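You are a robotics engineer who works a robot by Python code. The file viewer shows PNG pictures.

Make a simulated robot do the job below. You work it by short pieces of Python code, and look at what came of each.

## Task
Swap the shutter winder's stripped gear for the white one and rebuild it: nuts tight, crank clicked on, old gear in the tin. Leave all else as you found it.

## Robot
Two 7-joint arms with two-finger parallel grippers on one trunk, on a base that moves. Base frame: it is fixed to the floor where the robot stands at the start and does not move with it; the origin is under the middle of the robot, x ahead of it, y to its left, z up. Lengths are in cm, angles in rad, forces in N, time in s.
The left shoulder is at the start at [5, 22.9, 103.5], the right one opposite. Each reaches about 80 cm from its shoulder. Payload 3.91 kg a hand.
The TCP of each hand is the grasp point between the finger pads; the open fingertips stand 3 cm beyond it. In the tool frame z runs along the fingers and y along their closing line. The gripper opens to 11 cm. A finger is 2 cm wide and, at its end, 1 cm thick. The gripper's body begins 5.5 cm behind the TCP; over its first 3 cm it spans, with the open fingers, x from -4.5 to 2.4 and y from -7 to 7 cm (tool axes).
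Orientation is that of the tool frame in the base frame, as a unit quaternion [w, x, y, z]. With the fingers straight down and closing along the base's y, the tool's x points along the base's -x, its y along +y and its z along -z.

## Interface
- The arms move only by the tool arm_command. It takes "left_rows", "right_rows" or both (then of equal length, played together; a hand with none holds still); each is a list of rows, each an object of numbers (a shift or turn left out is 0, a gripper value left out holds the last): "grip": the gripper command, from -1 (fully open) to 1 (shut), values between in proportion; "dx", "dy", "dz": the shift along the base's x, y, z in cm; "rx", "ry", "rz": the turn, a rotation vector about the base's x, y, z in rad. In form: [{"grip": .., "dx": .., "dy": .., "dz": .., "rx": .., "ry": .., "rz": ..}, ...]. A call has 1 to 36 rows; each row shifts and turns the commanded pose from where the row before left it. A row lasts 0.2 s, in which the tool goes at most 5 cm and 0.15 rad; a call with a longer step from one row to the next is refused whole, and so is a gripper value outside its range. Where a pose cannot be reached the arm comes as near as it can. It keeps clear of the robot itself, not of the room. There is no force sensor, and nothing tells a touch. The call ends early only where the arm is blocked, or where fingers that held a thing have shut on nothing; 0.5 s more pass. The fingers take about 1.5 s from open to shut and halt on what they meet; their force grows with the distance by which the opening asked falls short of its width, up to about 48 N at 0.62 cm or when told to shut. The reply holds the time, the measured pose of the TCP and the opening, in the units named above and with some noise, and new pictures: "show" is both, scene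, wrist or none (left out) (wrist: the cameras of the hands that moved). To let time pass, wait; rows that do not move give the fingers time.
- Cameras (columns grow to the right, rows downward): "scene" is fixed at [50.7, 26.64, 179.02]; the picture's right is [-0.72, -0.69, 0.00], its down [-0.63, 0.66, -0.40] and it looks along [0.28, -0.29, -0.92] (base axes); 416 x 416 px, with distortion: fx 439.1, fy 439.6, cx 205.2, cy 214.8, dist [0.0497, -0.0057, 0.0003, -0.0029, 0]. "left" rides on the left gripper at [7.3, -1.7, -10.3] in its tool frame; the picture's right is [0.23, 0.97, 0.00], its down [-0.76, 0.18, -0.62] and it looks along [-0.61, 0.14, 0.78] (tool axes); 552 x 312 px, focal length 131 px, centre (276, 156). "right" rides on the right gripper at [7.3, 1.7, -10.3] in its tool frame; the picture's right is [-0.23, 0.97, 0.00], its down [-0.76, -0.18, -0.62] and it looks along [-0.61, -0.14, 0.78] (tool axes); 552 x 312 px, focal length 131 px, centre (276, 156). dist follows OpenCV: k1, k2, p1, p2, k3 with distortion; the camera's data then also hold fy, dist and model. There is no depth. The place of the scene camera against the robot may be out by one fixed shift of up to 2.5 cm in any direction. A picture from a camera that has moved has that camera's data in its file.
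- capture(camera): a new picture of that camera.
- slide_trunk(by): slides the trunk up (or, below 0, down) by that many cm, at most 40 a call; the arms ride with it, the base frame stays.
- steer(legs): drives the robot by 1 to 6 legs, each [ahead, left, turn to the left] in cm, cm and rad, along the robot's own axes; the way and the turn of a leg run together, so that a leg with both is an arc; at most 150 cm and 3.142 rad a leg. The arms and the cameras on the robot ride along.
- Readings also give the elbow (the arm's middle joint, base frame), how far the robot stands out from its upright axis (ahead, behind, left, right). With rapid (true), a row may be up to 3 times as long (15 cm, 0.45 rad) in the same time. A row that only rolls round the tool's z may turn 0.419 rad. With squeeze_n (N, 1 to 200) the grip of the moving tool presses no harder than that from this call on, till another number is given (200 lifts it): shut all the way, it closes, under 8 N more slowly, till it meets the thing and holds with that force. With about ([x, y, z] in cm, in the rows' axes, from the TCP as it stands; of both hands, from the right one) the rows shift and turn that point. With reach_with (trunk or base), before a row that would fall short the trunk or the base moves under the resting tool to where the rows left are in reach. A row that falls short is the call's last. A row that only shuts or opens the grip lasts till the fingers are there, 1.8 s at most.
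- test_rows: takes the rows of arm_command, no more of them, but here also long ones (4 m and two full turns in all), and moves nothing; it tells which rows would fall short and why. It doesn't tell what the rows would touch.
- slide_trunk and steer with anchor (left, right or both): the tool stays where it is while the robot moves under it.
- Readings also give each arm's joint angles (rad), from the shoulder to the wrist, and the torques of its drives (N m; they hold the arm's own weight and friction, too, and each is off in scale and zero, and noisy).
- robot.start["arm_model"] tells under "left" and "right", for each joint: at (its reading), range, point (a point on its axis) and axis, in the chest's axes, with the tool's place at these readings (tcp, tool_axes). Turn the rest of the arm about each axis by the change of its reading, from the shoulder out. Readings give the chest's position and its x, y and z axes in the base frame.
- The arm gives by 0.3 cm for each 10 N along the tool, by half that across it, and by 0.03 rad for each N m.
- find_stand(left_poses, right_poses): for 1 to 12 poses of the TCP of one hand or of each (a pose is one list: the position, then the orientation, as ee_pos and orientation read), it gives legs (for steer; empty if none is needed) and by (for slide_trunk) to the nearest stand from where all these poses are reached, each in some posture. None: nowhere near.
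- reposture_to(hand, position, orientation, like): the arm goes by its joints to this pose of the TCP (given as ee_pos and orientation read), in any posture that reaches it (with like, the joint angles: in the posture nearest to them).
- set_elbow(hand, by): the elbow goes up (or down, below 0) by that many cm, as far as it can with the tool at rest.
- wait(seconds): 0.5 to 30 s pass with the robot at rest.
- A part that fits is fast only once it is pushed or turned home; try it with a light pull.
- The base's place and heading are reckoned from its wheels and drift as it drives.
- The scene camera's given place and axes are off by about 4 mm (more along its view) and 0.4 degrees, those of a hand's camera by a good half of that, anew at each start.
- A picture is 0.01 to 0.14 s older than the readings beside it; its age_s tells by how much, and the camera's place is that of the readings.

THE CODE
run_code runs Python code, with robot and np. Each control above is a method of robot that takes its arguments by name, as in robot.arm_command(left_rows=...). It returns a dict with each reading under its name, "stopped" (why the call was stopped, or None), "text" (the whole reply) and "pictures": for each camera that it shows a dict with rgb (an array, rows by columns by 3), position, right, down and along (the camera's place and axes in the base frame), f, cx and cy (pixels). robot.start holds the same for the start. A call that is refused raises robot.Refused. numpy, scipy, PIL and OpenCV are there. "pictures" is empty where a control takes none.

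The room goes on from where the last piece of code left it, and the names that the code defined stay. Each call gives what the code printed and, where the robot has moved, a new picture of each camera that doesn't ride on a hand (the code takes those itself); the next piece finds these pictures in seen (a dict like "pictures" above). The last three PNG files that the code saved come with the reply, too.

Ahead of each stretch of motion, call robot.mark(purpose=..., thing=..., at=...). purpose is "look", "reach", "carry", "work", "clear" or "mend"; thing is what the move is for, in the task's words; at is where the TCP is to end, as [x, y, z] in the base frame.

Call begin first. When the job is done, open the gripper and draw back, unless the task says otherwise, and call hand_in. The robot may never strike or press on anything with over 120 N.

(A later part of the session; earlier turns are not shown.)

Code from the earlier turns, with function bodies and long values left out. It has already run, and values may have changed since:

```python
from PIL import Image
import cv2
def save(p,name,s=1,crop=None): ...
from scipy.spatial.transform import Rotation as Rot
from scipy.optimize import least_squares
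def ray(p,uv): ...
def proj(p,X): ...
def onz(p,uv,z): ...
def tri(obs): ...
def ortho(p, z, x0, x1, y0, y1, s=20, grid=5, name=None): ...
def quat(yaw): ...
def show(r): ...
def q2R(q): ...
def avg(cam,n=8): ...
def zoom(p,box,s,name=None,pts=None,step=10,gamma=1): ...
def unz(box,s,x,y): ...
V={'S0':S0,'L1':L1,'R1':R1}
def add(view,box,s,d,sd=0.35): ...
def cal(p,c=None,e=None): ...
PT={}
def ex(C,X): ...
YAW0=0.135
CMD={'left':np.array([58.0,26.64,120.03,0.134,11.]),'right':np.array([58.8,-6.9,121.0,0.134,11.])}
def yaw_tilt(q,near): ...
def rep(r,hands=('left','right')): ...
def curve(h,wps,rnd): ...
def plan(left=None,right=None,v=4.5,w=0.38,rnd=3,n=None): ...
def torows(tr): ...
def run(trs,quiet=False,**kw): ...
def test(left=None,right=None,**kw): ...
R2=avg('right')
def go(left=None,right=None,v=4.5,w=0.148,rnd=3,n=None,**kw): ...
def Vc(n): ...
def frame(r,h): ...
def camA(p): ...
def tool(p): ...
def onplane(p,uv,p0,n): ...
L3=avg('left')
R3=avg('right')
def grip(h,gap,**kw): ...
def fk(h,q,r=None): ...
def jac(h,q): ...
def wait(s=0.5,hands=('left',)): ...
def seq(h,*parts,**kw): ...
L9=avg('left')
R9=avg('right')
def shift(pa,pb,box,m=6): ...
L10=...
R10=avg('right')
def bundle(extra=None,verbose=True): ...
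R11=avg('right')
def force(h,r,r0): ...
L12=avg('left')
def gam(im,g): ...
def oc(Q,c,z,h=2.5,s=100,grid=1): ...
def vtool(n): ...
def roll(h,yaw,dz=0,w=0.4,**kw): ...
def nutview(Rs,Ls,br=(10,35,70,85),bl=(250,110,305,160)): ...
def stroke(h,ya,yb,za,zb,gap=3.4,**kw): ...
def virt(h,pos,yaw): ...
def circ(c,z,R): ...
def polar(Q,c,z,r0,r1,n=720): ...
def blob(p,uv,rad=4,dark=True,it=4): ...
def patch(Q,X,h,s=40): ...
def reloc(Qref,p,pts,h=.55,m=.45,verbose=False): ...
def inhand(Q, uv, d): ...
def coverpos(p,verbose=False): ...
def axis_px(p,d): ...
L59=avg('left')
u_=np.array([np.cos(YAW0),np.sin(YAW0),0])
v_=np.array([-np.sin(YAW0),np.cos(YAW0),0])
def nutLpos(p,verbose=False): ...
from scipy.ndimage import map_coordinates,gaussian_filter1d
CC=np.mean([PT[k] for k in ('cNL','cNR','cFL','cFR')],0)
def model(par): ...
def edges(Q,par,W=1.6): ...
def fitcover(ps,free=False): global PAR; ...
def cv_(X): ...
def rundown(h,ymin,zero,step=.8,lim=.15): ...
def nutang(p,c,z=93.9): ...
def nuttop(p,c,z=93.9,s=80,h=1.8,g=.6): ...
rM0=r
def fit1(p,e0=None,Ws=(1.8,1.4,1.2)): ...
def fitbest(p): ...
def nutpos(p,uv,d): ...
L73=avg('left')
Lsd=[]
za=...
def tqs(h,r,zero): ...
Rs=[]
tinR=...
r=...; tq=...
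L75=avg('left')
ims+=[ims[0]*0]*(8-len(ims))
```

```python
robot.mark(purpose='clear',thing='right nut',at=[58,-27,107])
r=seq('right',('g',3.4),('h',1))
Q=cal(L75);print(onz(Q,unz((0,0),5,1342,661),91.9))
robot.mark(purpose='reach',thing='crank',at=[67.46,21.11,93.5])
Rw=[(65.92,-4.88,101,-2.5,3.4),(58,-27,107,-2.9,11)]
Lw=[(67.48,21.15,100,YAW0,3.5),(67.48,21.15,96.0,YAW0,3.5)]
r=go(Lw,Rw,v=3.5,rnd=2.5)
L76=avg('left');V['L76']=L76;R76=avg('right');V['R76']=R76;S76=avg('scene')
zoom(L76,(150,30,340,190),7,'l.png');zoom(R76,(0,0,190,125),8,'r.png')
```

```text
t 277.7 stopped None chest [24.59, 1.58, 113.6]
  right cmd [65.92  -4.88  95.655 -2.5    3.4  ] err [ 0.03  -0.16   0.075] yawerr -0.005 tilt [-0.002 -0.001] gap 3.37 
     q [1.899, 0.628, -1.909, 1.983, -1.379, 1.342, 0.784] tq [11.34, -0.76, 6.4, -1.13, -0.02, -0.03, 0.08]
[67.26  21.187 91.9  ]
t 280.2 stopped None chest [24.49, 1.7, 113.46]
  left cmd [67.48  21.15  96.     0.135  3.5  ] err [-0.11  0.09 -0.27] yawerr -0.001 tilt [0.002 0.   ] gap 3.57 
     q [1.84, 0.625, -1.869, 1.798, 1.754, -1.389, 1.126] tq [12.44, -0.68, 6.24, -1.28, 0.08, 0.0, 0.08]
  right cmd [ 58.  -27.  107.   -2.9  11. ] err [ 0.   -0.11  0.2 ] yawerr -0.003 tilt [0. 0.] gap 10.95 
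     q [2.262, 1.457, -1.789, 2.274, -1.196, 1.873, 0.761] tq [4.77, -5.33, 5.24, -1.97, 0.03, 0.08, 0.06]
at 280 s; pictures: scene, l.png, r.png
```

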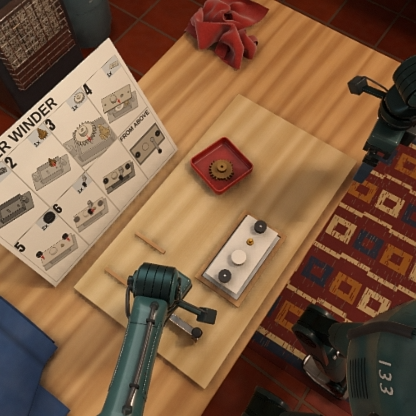

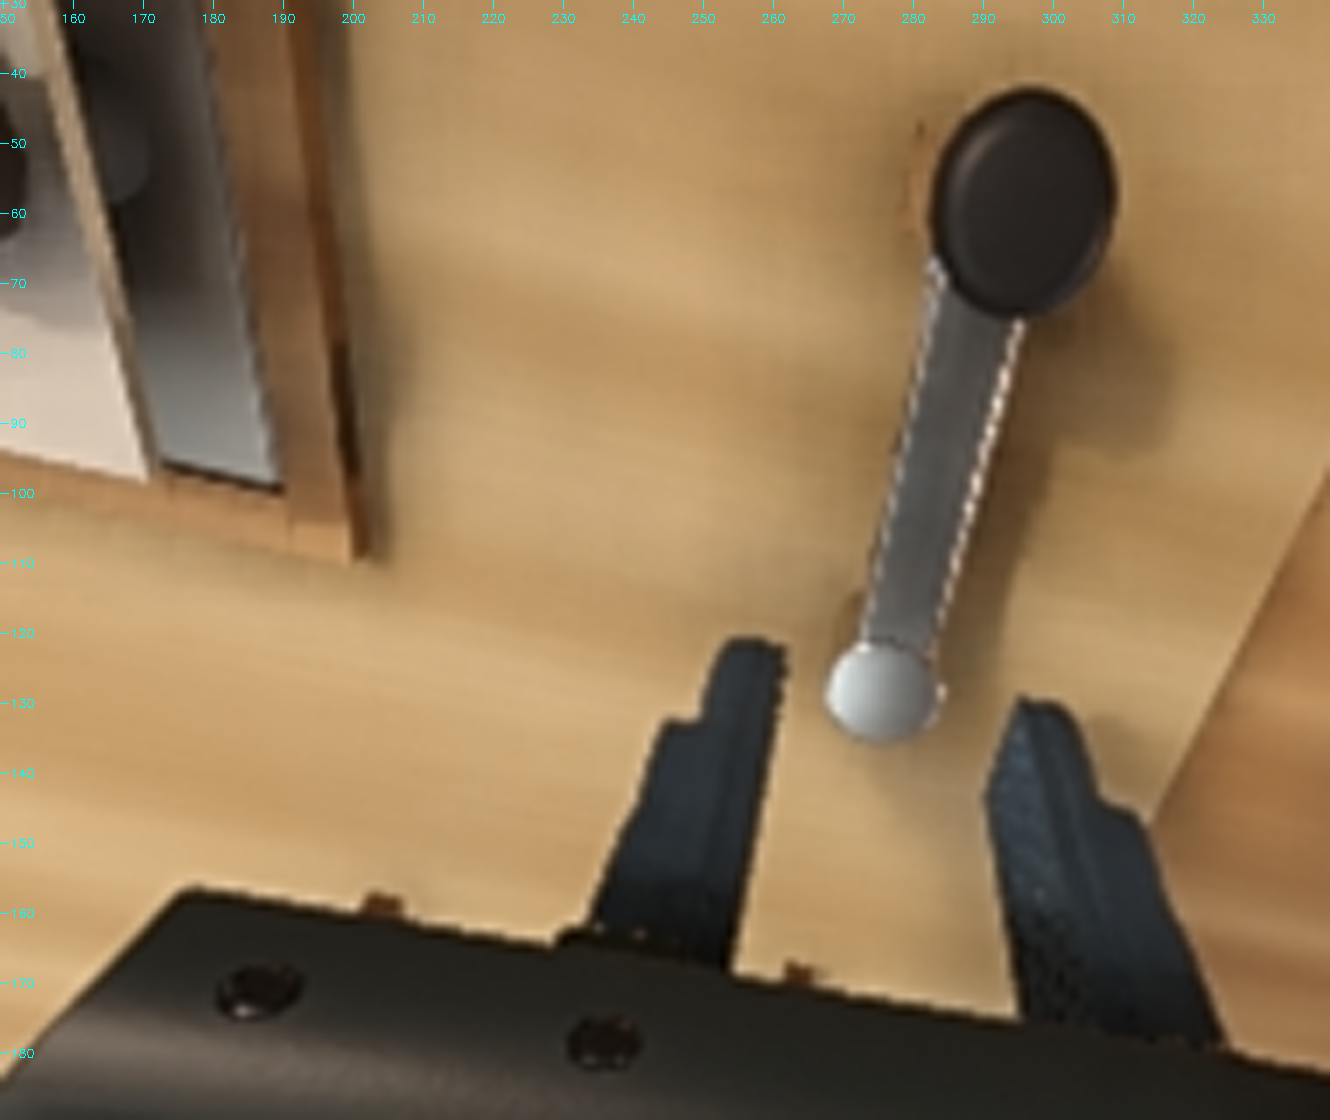

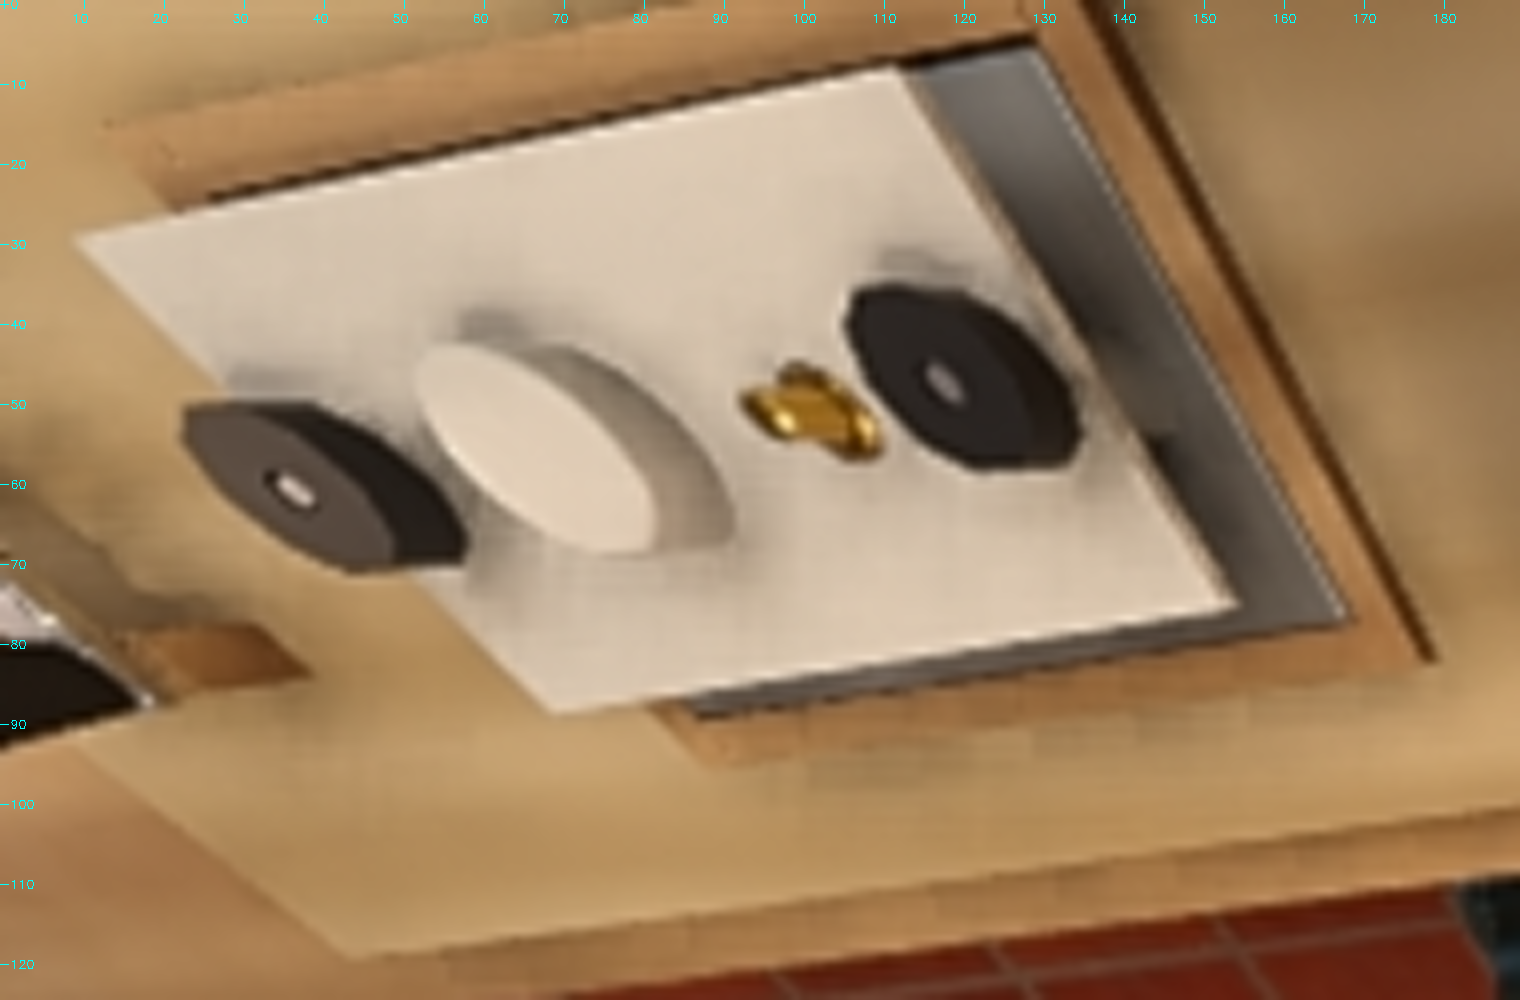

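```python
r=go([(67.48,21.08,93.55,YAW0,3.5)],v=1.2);r0=r
L77=avg('left');print(shift(L9,L77,(272,130,282,150)))
r=seq('left',('g',0),('h',3));print(force('left',r,r0));rK=r
L78=avg('left');V['L78']=L78;print(shift(L12,L78,(270,128,284,150)),shift(L12,L78,(285,35,322,80)))
robot.mark(purpose='carry',thing='crank',at=[65.27,-1.18,96.8])
if 1.75<r['left_finger_gap']<2.05:
    r=go([(67.48,21.08,95)],v=.6)
    r=go([(67.48,21.08,100),(65.27,-1.18,100),(65.27,-1.18,98.9)],v=3.5,rnd=1.2);rK0=r
L79=avg('left');V['L79']=L79;R79=avg('right');V['R79']=R79
print(shift(L9,L79,(270,128,284,150)),shift(L9,L79,(285,35,322,80)))
b=(220,30,385,165)
Image.fromarray(np.vstack([zoom(L10,b,6),zoom(L79,b,6)])).save('l.png');zoom(R79,(0,0,190,125),8,'r.png')
```

```text
t 281.4 stopped None chest [24.64, 1.76, 113.44]
  left cmd [67.48  21.08  93.55   0.135  3.5  ] err [-0.08 -0.02 -0.24] yawerr 0.001 tilt [ 0.002 -0.002] gap 3.57 
     q [1.81, 0.613, -1.909, 1.798, 1.719, -1.333, 1.136] tq [11.66, 0.17, 5.96, -1.19, -0.05, 0.05, 0.07]
(array([ 1.125, -6.   ]), 0.7363113164901733)
t 282.7 stopped None chest [24.65, 1.76, 113.44]
  left cmd [67.48  21.08  93.55   0.135  0.   ] err [-0.04  0.03 -0.25] yawerr -0.001 tilt [ 0.002 -0.002] gap 1.89 
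     q [1.808, 0.613, -1.909, 1.796, 1.719, -1.335, 1.134] tq [12.0, -0.89, 6.09, -1.16, 0.18, 0.0, 0.05]
[ 0.863  0.711 -0.9  ]
(array([ 0.125, -0.75 ]), 0.9025131464004517) (array([-0.75 ,  1.625]), 0.9912344813346863)
t 283.8 stopped None chest [24.64, 1.76, 113.44]
  left cmd [67.48  21.08  95.     0.135  0.   ] err [-0.06  0.05 -0.24] yawerr 0.001 tilt [ 0.002 -0.004] gap 1.89 
     q [1.831, 0.618, -1.89, 1.798, 1.74, -1.361, 1.131] tq [12.42, -0.26, 6.62, -1.49, 0.15, -0.05, 0.04]
t 286.1 stopped None chest [24.55, 1.65, 113.5]
  left cmd [65.27  -1.18  98.9    0.135  0.   ] err [-0.15  0.   -0.23] yawerr 0.001 tilt [ 0.002 -0.002] gap 1.89 
     q [1.876, 0.003, -1.772, 1.527, 1.887, -1.393, 1.466] tq [12.7, 1.41, 6.63, -2.3, 0.17, -0.03, 0.06]
(array([ 0.125, -0.875]), 0.9241251349449158) (array([-1.25 ,  2.375]), 0.9747875332832336)
at 286 s; pictures: scene, l.png, r.png
```

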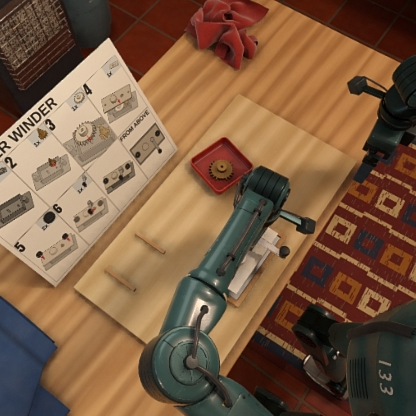

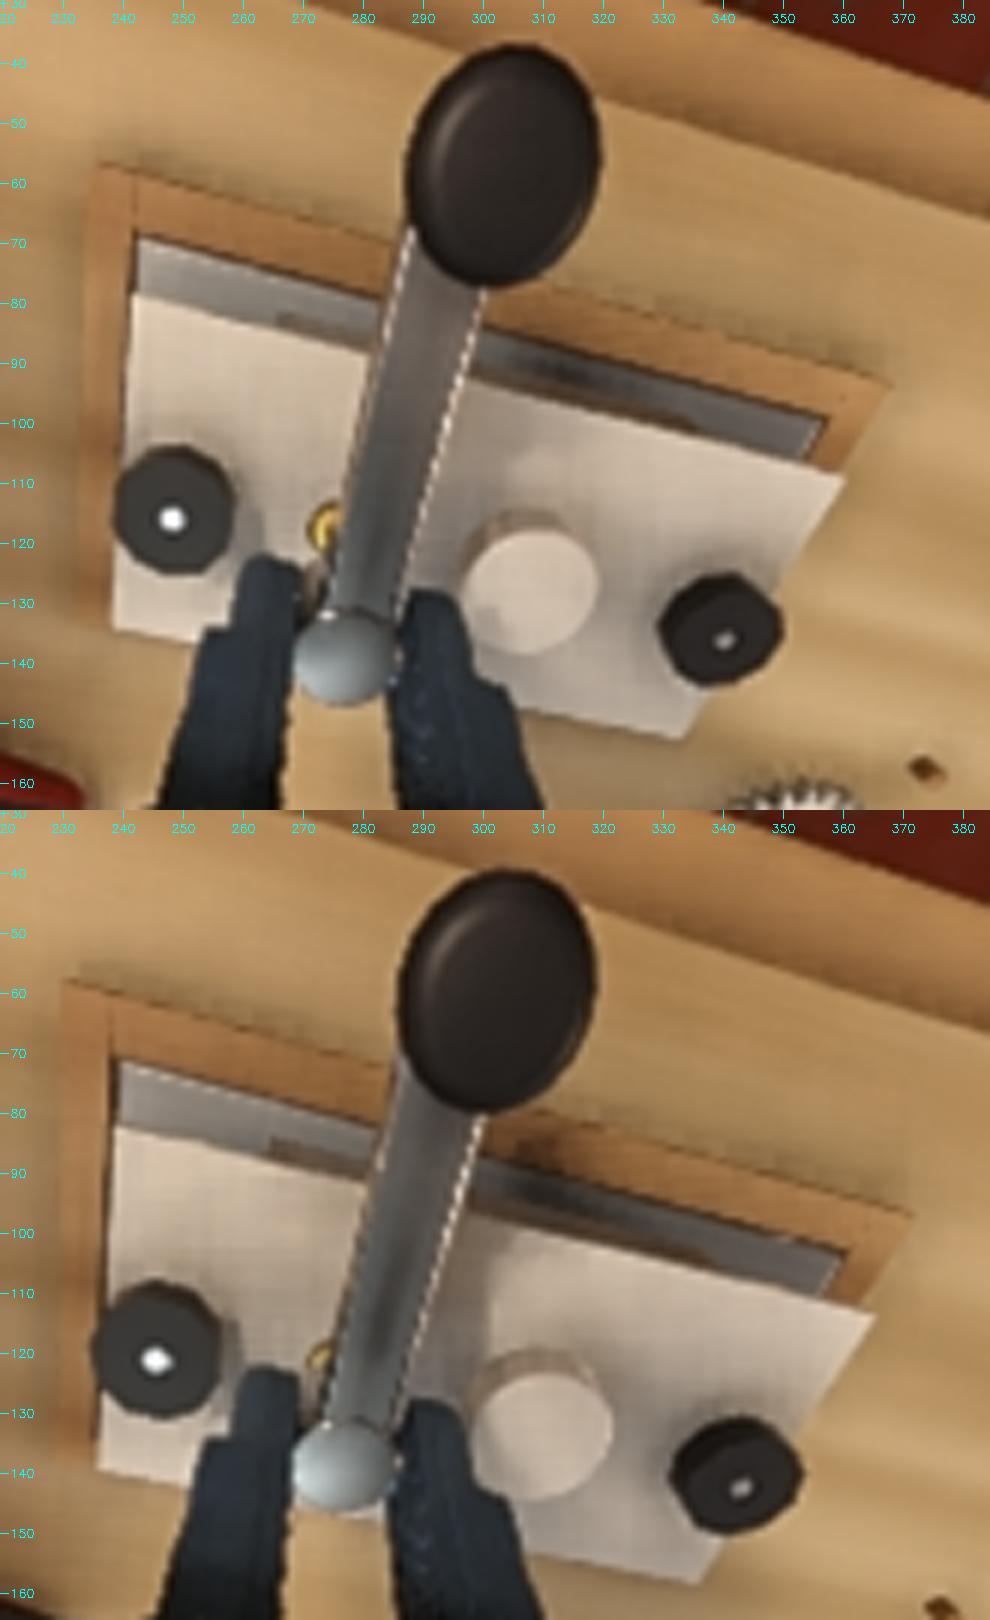

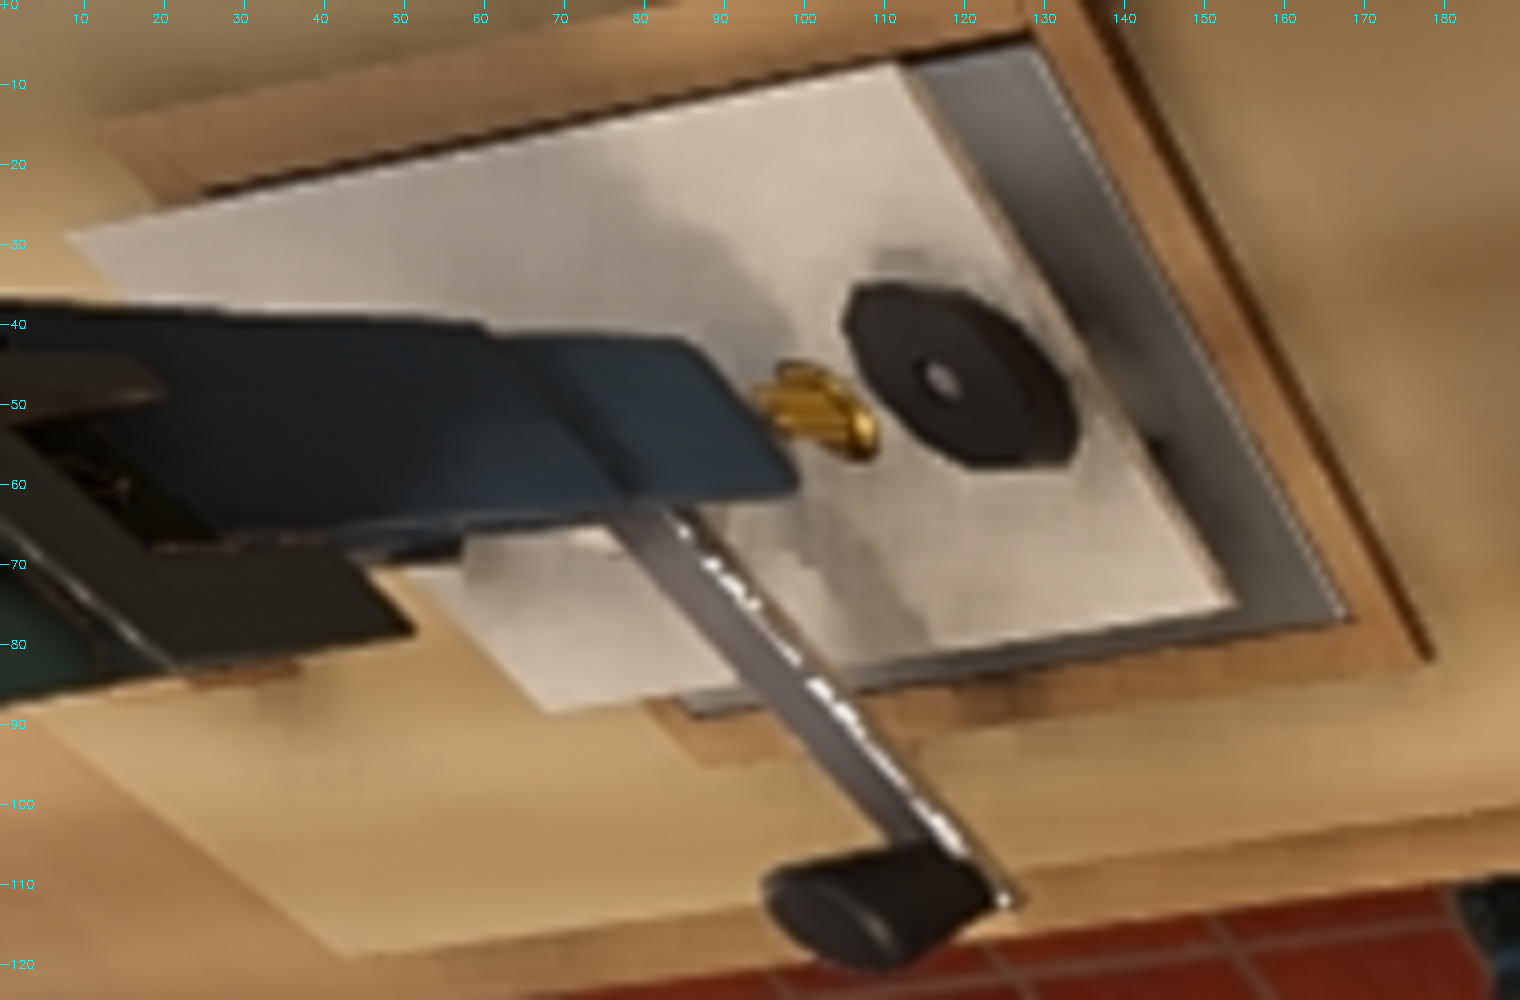

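```python
b=(262,122,292,152)
Image.fromarray(np.vstack([np.hstack([zoom(p,b,13,step=5) for p in (L9,L10,L78,L79)]),np.hstack([zoom(p,(280,32,328,82),8,gamma=.6) for p in (L9,L10,L78,L79)]+[np.zeros((400,24,3),np.uint8)])])).save('l.png')
F_={n:fitbest(p) for n,p in dict(L3=L3,L9=L9,L10=L10,L79=L79,R2=R2,R3=R3,R9=R9,R10=R10,R11=R11,R76=R76,R79=R79).items()}
for n,f in F_.items(): print(n,f[1],f[3],cv_(f[0]['position']))
Image.fromarray(np.hstack([zoom(p,(70,40,145,130),7,gamma=.7) for p in (R9,R10,R79)])).save('r.png')
```

```text
L3 [ 0.035 -0.021 -0.124 -0.     0.001 -0.005] 113 [ -7.357  -4.638 107.298]
L9 [-0.06   0.077  0.032 -0.    -0.    -0.005] 119 [ -7.289  -4.553 107.127]
L10 [-0.122  0.142  0.024  0.001 -0.    -0.005] 168 [ -7.219  -4.595 110.305]
L79 [-0.16   0.074  0.086 -0.001 -0.001 -0.003] 156 [ -7.363  -4.616 108.854]
R2 [ 0.066 -0.037 -0.185  0.001  0.003 -0.003] 164 [ -3.019 -28.174 117.397]
R3 [ 0.002 -0.101 -0.21   0.001  0.005 -0.002] 123 [ -3.05  -28.134 117.427]
R9 [-0.003 -0.138 -0.23   0.001  0.005 -0.002] 127 [ -3.002 -28.165 117.39 ]
R10 [-0.001 -0.091 -0.198  0.001  0.004 -0.001] 168 [ -3.059 -28.161 117.394]
R11 [-0.027 -0.082 -0.191  0.002  0.005 -0.   ] 219 [ -3.057 -28.134 117.394]
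R76 [ 0.179 -0.214 -0.044  0.     0.001  0.   ] 208 [ -3.108 -28.609 117.567]
R79 [ 0.245 -0.087 -0.018  0.001  0.     0.   ] 140 [ -3.106 -28.566 117.575]
at 286 s; pictures: l.png, r.png
```

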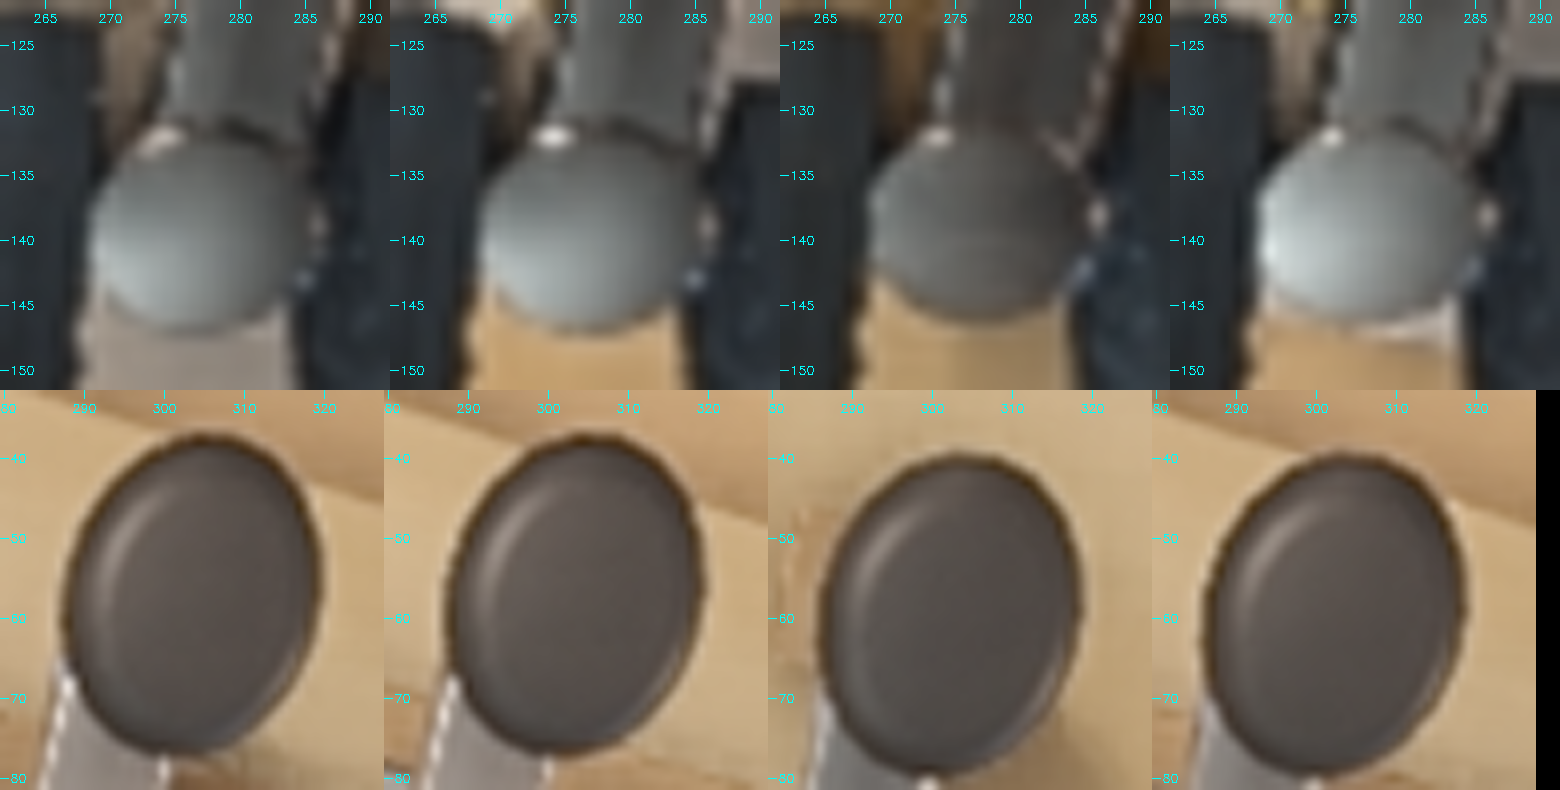

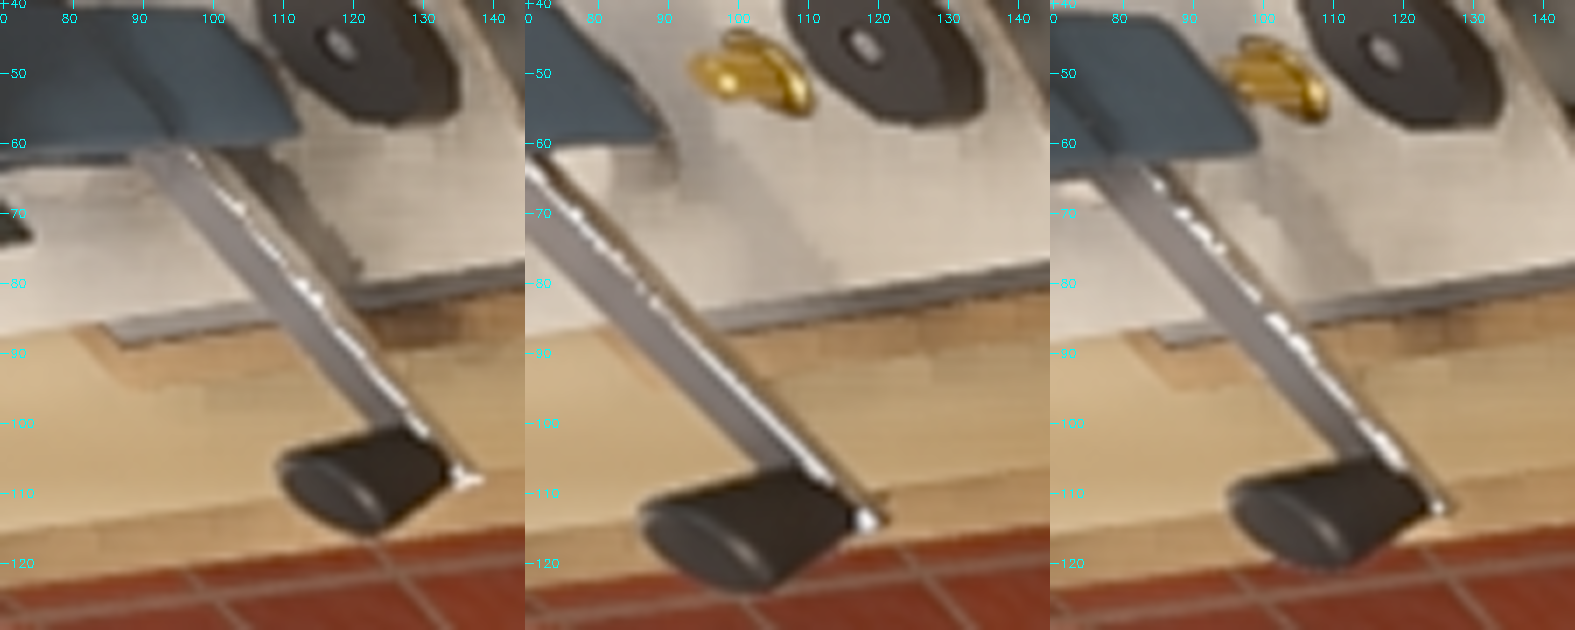

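```python
from scipy.ndimage import label,binary_fill_holes,binary_opening
def darkc(p,uv,h=30,thr=85):
    u,v=int(uv[0]),int(uv[1]);a=cv2.resize(p['fl'][v-h:v+h,u-h:u+h,0],None,fx=4,fy=4,interpolation=cv2.INTER_CUBIC)
    m=binary_opening(binary_fill_holes(a<thr),iterations=6);l,n=label(m);k=l[4*h,4*h];Y,X=np.nonzero(l==k)
    return np.array([u-h+(X.mean()+.5)/4-.5,v-h+(Y.mean()+.5)/4-.5]),len(X)/16
def armline(p,Q,hub,ck):
    # centre of the arm's far (dark-to-bright) edge, sampled along rows
    out=[]
    for t in np.linspace(.28,.5,10):
        X=hub*(1-t)+t*np.r_[ck[:2],hub[2]]+.62*v_+[0,0,-.3];u,v=proj(Q,X);s=np.linspace(-5,5,101)
        g=map_coordinates(p['fl'][...,0],[v+0*s,u+s],order=1);dg=gaussian_filter1d(g,6,order=1);out.append((u+s[dg.argmin()],v))
    return np.array(out)
def crank(pl,pr,hubuv,dz):
    Ql=fitbest(pl)[0];Qr=fitbest(pr)[0];g=PT['ck']+[0,0,dz]
    a,A1=darkc(pl,proj(Ql,g));b,A2=darkc(pr,proj(Qr,g-[0,0,.9]),thr=62)
    o,d=ray(Ql,a);top=onz(Ql,a,g[2]-.15)
    o2,d2=ray(Qr,b);t=((top-o2)[:2]@d2[:2])/(d2[:2]@d2[:2]);mid=o2+t*d2
    hub=onz(Ql,hubuv,PT['hub'][2]+dz)
    al=armline(pr,Qr,hub,top);dirn=(hub-top)*[1,1,0];dirn/=np.linalg.norm(dirn);nn=np.array([-dirn[1],dirn[0],0])
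    az=np.array([onplane(Qr,uv,hub+.62*nn,nn) for uv in al])
    print('knob xy',cv_(top)[:2],'knob mid',cv_(mid),'hub',cv_(hub),'arm',cv_(np.median(az,0)),az[:,2].std().round(3),'len',np.linalg.norm((hub-top)[:2]).round(3),A1)
crank(L3,R3,unz((210,30),7,464,763),0)
crank(L9,R9,(276.7,139.6),0)
crank(L10,R10,(276.7,139.6),3.18)
crank(L79,R79,(276.7,139.0),1.6)
```

```text
knob xy [-7.385 -2.912] knob mid [-7.288 -2.896 96.106] hub [-0.221 -2.933 95.257] arm [-3.012 -2.305 94.957] 0.03 len 7.164 995.0
knob xy [-7.375 -2.813] knob mid [-7.288 -2.798 96.095] hub [-0.221 -2.799 95.257] arm [-3.012 -2.185 94.932] 0.02 len 7.155 1044.0625
knob xy [-7.304 -2.888] knob mid [-7.245 -2.878 99.259] hub [-0.147 -2.87  98.437] arm [-2.947 -2.257 98.08 ] 0.033 len 7.157 1036.6875
knob xy [-7.229 -2.906] knob mid [-7.28  -2.914 98.073] hub [-0.254 -2.869 96.857] arm [-2.954 -2.263 96.693] 0.033 len 6.976 1121.8125
at 286 s; pictures: none, as the robot has not moved
```

```python
def cobs(pl,pr,hubuv,dz):
    Ql=fitbest(pl)[0];Qr=fitbest(pr)[0];g=PT['ck']+[0,0,dz]
    a=darkc(pl,proj(Ql,g))[0];b=darkc(pr,proj(Qr,g-[0,0,.9]),thr=62)[0]
    return Ql,Qr,a,b,np.array(hubuv),armline(pr,Qr,onz(Ql,hubuv,PT['hub'][2]+dz),onz(Ql,a,g[2]-.15))
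B_=np.stack([u_,v_,[0,0,1]],1)
LOC=np.array([[-7.164,0.021,1.80],[-7.067,0.037,0.849],[0,0,0]]);LOC[0,2]=PT['ck'][2]-.15-PT['hub'][2]
def cfit(o,dz):
    Ql,Qr,a,b,h,al=o
    def T(x): return B_@Rot.from_rotvec([0,x[3],x[4]]).as_matrix(),CC*[1,1,0]+B_@x[:3]
    def f(x):
        M,t=T(x);W=LOC@M.T+t
        az=np.median([(M.T@(onplane(Qr,uv,t+.62*M[:,1],M[:,1])-t))[2] for uv in al])
        return np.r_[(proj(Ql,W[0])-a)/.3,(proj(Qr,W[1])-b)/.25,(proj(Ql,W[2])-h)/.3,(az+.3)/.03]
    s=least_squares(f,[-.2,-2.9,95.26+dz,0,0]);M,t=T(s.x)
    print('hub top',s.x[:3],'pitch %.3f yaw %.3f'%tuple(s.x[3:]),'bottom',cv_(t-2.75*M[:,2]),'res',s.fun.round(1))
    return s.x,t-2.75*M[:,2]
c3=cfit(cobs(L3,R3,unz((210,30),7,464,763),0),0)
c9=cfit(cobs(L9,R9,(276.7,139.6),0),0)
c10=cfit(cobs(L10,R10,(276.7,139.6),3.18),3.18)
c79=cfit(cobs(L79,R79,(276.7,139.0),1.8),1.6)
# where the shaft stands now against then
sh=CC-2.85*v_
Image.fromarray(np.hstack([oc(F_[n][0],sh,93.62,1,180,0.5) for n in ('R10','R11','R76')]+[oc(fitbest(L59)[0],sh,93.62,1,180,.5)])).save('n.png')
```

```text
hub top [-0.221 -2.932 95.261] pitch -0.000 yaw 0.000 bottom [-0.22  -2.932 92.511] res [ 0.  -0.  -0.   0.   0.   0.1  0.1]
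hub top [-0.213 -2.798 95.238] pitch -0.000 yaw 0.005 bottom [-0.213 -2.798 92.488] res [-0.  -0.1 -0.1 -0.3 -0.  -0.1 -0.1]
hub top [-0.143 -2.87  98.401] pitch -0.002 yaw 0.005 bottom [-0.136 -2.87  95.651] res [-0.1 -0.5 -0.4 -1.1 -0.  -0.5 -0.3]
hub top [-0.218 -2.85  96.805] pitch 0.065 yaw 0.022 bottom [-0.398 -2.852 94.061] res [-0.1 -1.2 -1.4 -1.5  0.3  0.2  0.7]
at 286 s; pictures: n.png
```

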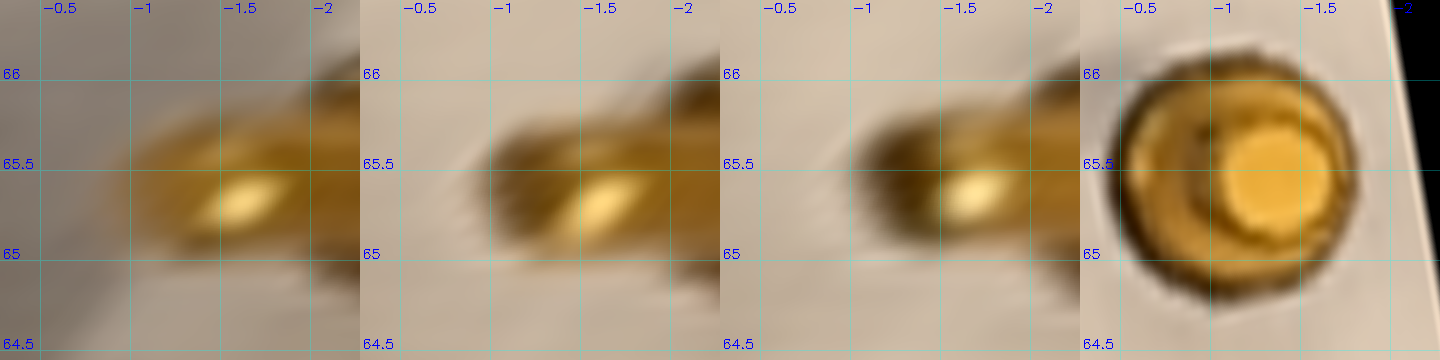

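```python
def slope(pr,x,ts):
    Qr=fitbest(pr)[0];M=B_@Rot.from_rotvec([0,x[3],x[4]]).as_matrix();t=CC*[1,1,0]+B_@x[:3];pts=[];uvs=[]
    for s_ in ts:
        u,v=proj(Qr,t+M@np.array([-s_,.62,-.3]));s=np.linspace(-4,4,81)
        g=map_coordinates(pr['fl'][...,0],[v+0*s,u+s],order=1);uv=(u+s[gaussian_filter1d(g,6,order=1).argmin()],v);uvs.append(uv)
        pts.append(cv_(onplane(Qr,uv,t+.62*M[:,1],M[:,1])))
    pts=np.array(pts);k=np.polyfit(pts[:,0],pts[:,2],1);print('dz/du',k[0].round(3),'sd',(pts[:,2]-np.polyval(k,pts[:,0])).std().round(3))
slope(R2,c3[0],np.linspace(1.6,5.8,30));slope(R3,c3[0],np.linspace(2,5.8,30));slope(R10,c10[0],np.linspace(2,5.8,30));slope(R79,c79[0],np.linspace(2,5.8,30))
```

```text
dz/du 0.055 sd 0.054
dz/du 0.058 sd 0.037
dz/du 0.062 sd 0.011
dz/du -0.0 sd 0.036
at 286 s; pictures: none, as the robot has not moved
```

```python
SH=np.array([-0.02,-2.93]);uvK=np.array([276.7,139.0]);dK=F_['L79'][0]['position'][2]-96.805
print(nutpos(L79,uvK,dK))
r=go([(65.47,-1.23,98.72)],v=.2);rK0=r
L80=avg('left');X=nutpos(L80,uvK,dK);e=X[:2]-SH;print(X,e)
if np.linalg.norm(e)<.07:
    for z in (98.1,97.45):
        r=go([(None,None,z)],v=.25);F=force('left',r,rK0)
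        L81=avg('left',5);X=nutpos(L81,uvK,dK);print('  F',F,X,X[:2]-SH,shift(L79,L81,(270,128,284,150))[0],shift(L79,L81,(285,35,322,80))[0])
        if F[2]>3: break
R81=avg('right');zoom(R81,(50,0,190,125),8,'r.png')
```

```text
[-0.226 -2.863 96.811]
t 287.1 stopped None chest [24.56, 1.64, 113.5]
  left cmd [65.47  -1.23  98.72   0.135  0.   ] err [-0.06  0.05 -0.38] yawerr -0.001 tilt [ 0.002 -0.002] gap 1.89 
     q [1.869, 0.0, -1.775, 1.515, 1.883, -1.393, 1.457] tq [12.07, 2.53, 6.12, -2.28, -0.02, 0.11, 0.07]
[ 0.054 -2.936 96.612] [ 0.074 -0.006]
at 287 s; pictures: scene, r.png
```

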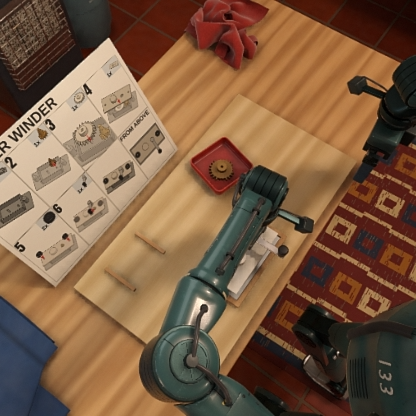

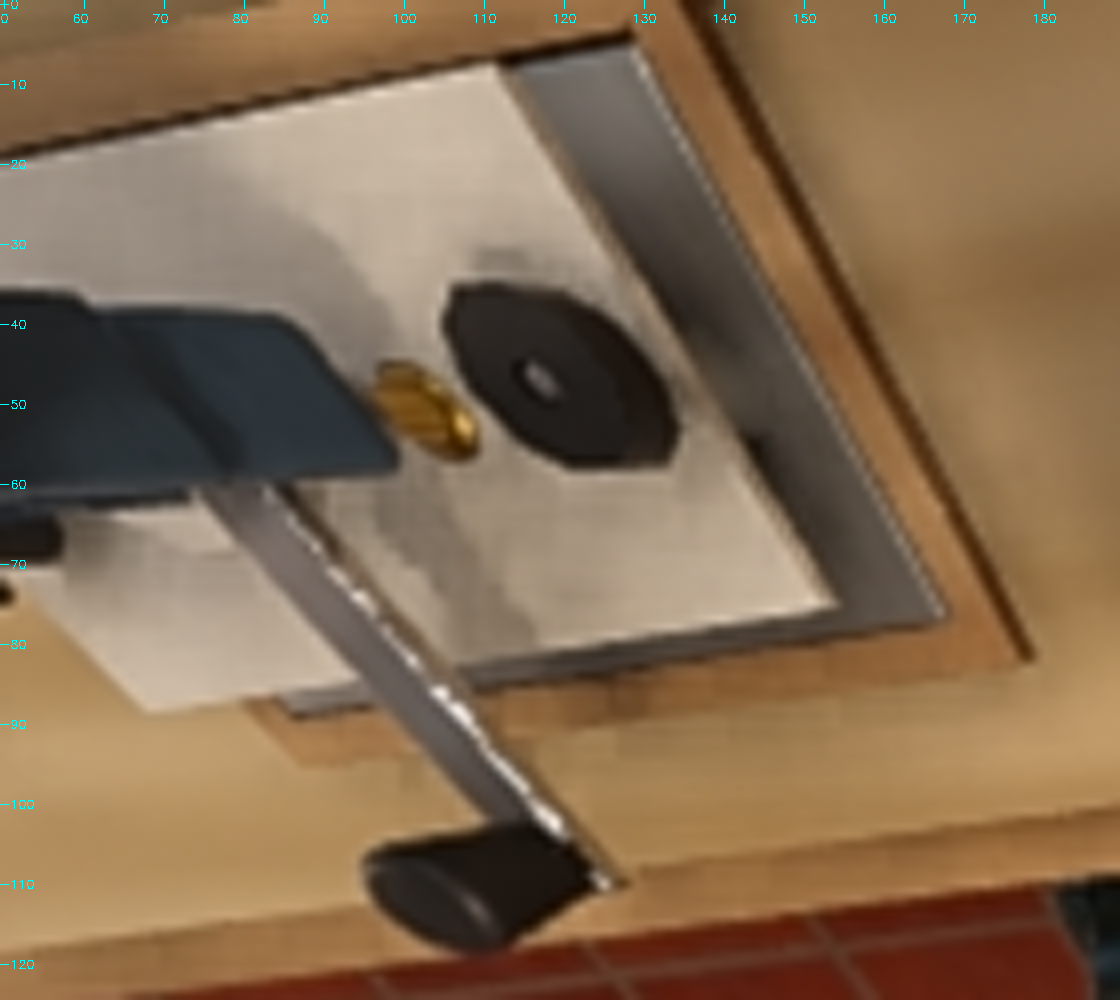

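```python
def kstat(r):
    global L81
    F=force('left',r,rK0);L81=avg('left',6);X=nutpos(L81,uvK,dK)
    print('  F',F,'hub',X,X[:2]-SH,'slip',shift(L79,L81,(270,128,284,150))[0],shift(L79,L81,(285,35,322,80))[0]);return F
for z in (98.1,97.45):
    r=go([(65.42,-1.23,98.6),(65.42,-1.23,z)] if z>98 else [(None,None,z)],v=.25,rnd=0);F=kstat(r)
    if F[2]>3: break
R81=avg('right');zoom(R81,(50,0,190,125),8,'r.png');zoom(L81,(220,30,385,165),7,'l.png')
```

```text
t 288.0 stopped None chest [24.56, 1.64, 113.5]
  left cmd [65.42  -1.23  98.1    0.135  0.   ] err [-0.04 -0.02 -0.22] yawerr 0.001 tilt [ 0.002 -0.002] gap 1.89 
     q [1.861, 0.0, -1.782, 1.517, 1.874, -1.384, 1.459] tq [11.99, 1.34, 6.17, -2.18, 0.06, 0.07, 0.04]
  F [0.675 0.482 0.318] hub [ 0.076 -2.909 96.099] [0.096 0.021] slip [-0.125  0.125] [0. 0.]
t 289.1 stopped None chest [24.56, 1.64, 113.5]
  left cmd [65.42  -1.23  97.45   0.135  0.   ] err [-0.11  0.07 -0.32] yawerr -0.001 tilt [ 0.002 -0.004] gap 1.89 
     q [1.848, -0.003, -1.789, 1.518, 1.862, -1.374, 1.466] tq [12.25, 1.23, 6.15, -2.23, 0.03, 0.08, 0.05]
  F [0.546 0.522 0.06 ] hub [ 0.013 -3.013 95.353] [ 0.033 -0.083] slip [0.    0.125] [0. 0.]
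at 289 s; pictures: scene, r.png, l.png
```

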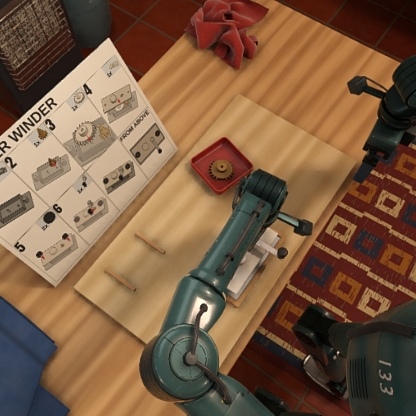

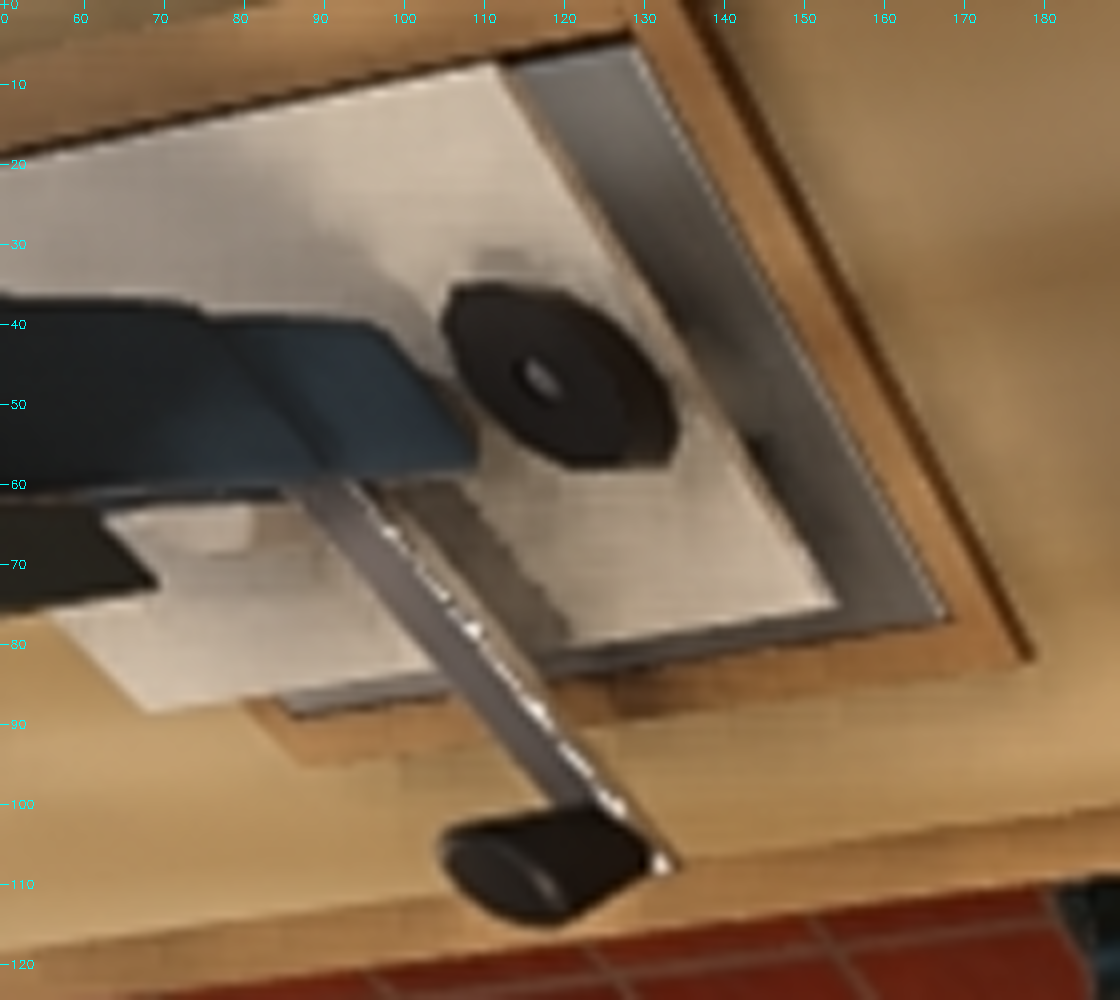

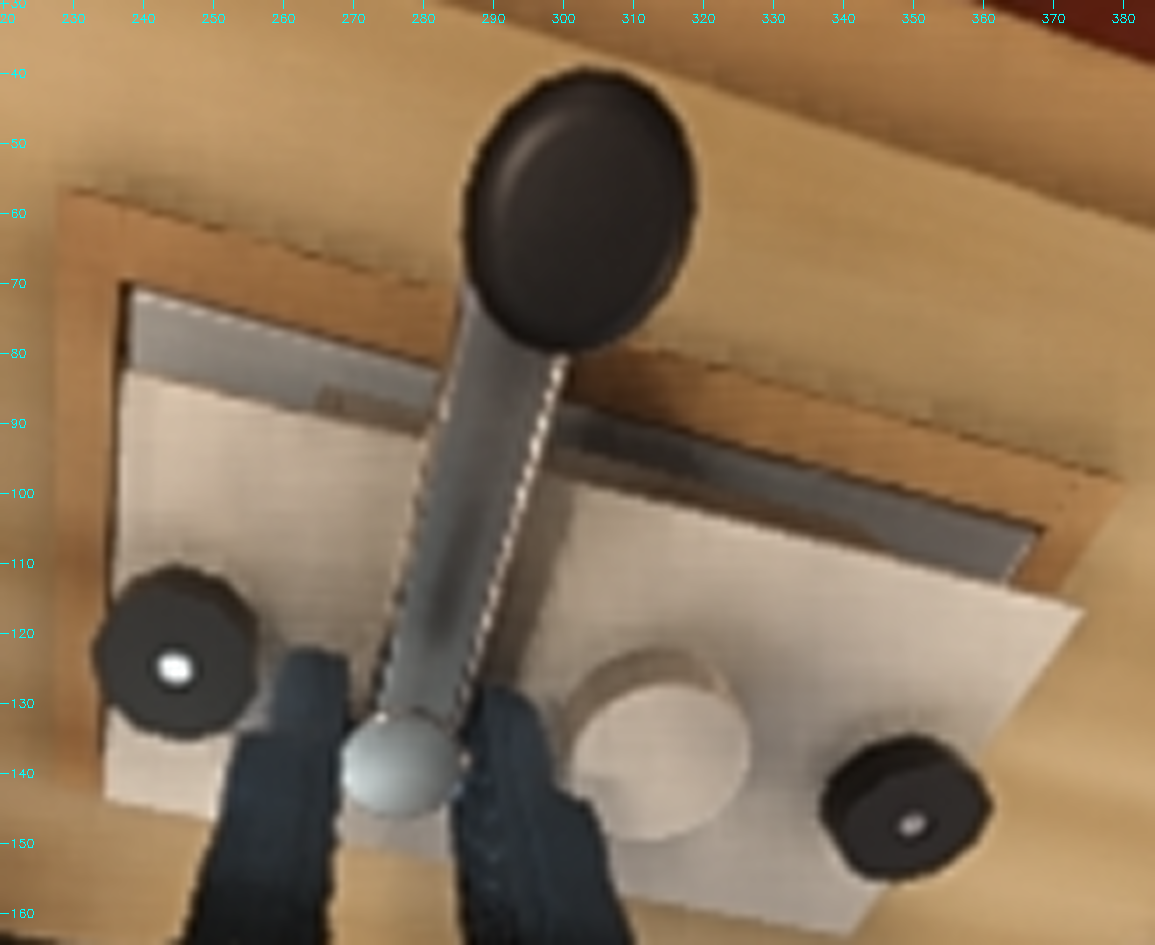

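```python
robot.mark(purpose='work',thing='crank',at=[65.4,-1.2,97.0])
rK1=r;L81a=L81
r=seq('left',('m',[(None,None,96.6)],dict(v=.25)),('h',1));F=kstat(r)
L82=L81;R82=avg('right')
b=(70,25,180,120)
Image.fromarray(np.hstack([zoom(p,b,7) for p in (R81,R82)])).save('r.png')
```

```text
t 290.4 stopped None chest [24.52, 1.64, 113.52]
  left cmd [65.42  -1.23  96.6    0.135  0.   ] err [-0.14 -0.12  0.35] yawerr 0.001 tilt [ 0.002 -0.002] gap 1.89 
     q [1.841, -0.005, -1.792, 1.517, 1.857, -1.372, 1.464] tq [7.05, 0.09, 2.38, -1.86, -0.17, 0.42, 0.03]
  F [-1.289  2.063 14.408] hub [ 0.046 -2.983 95.135] [ 0.066 -0.053] slip [0. 0.] [0.    0.125]
at 290 s; pictures: scene, r.png
```

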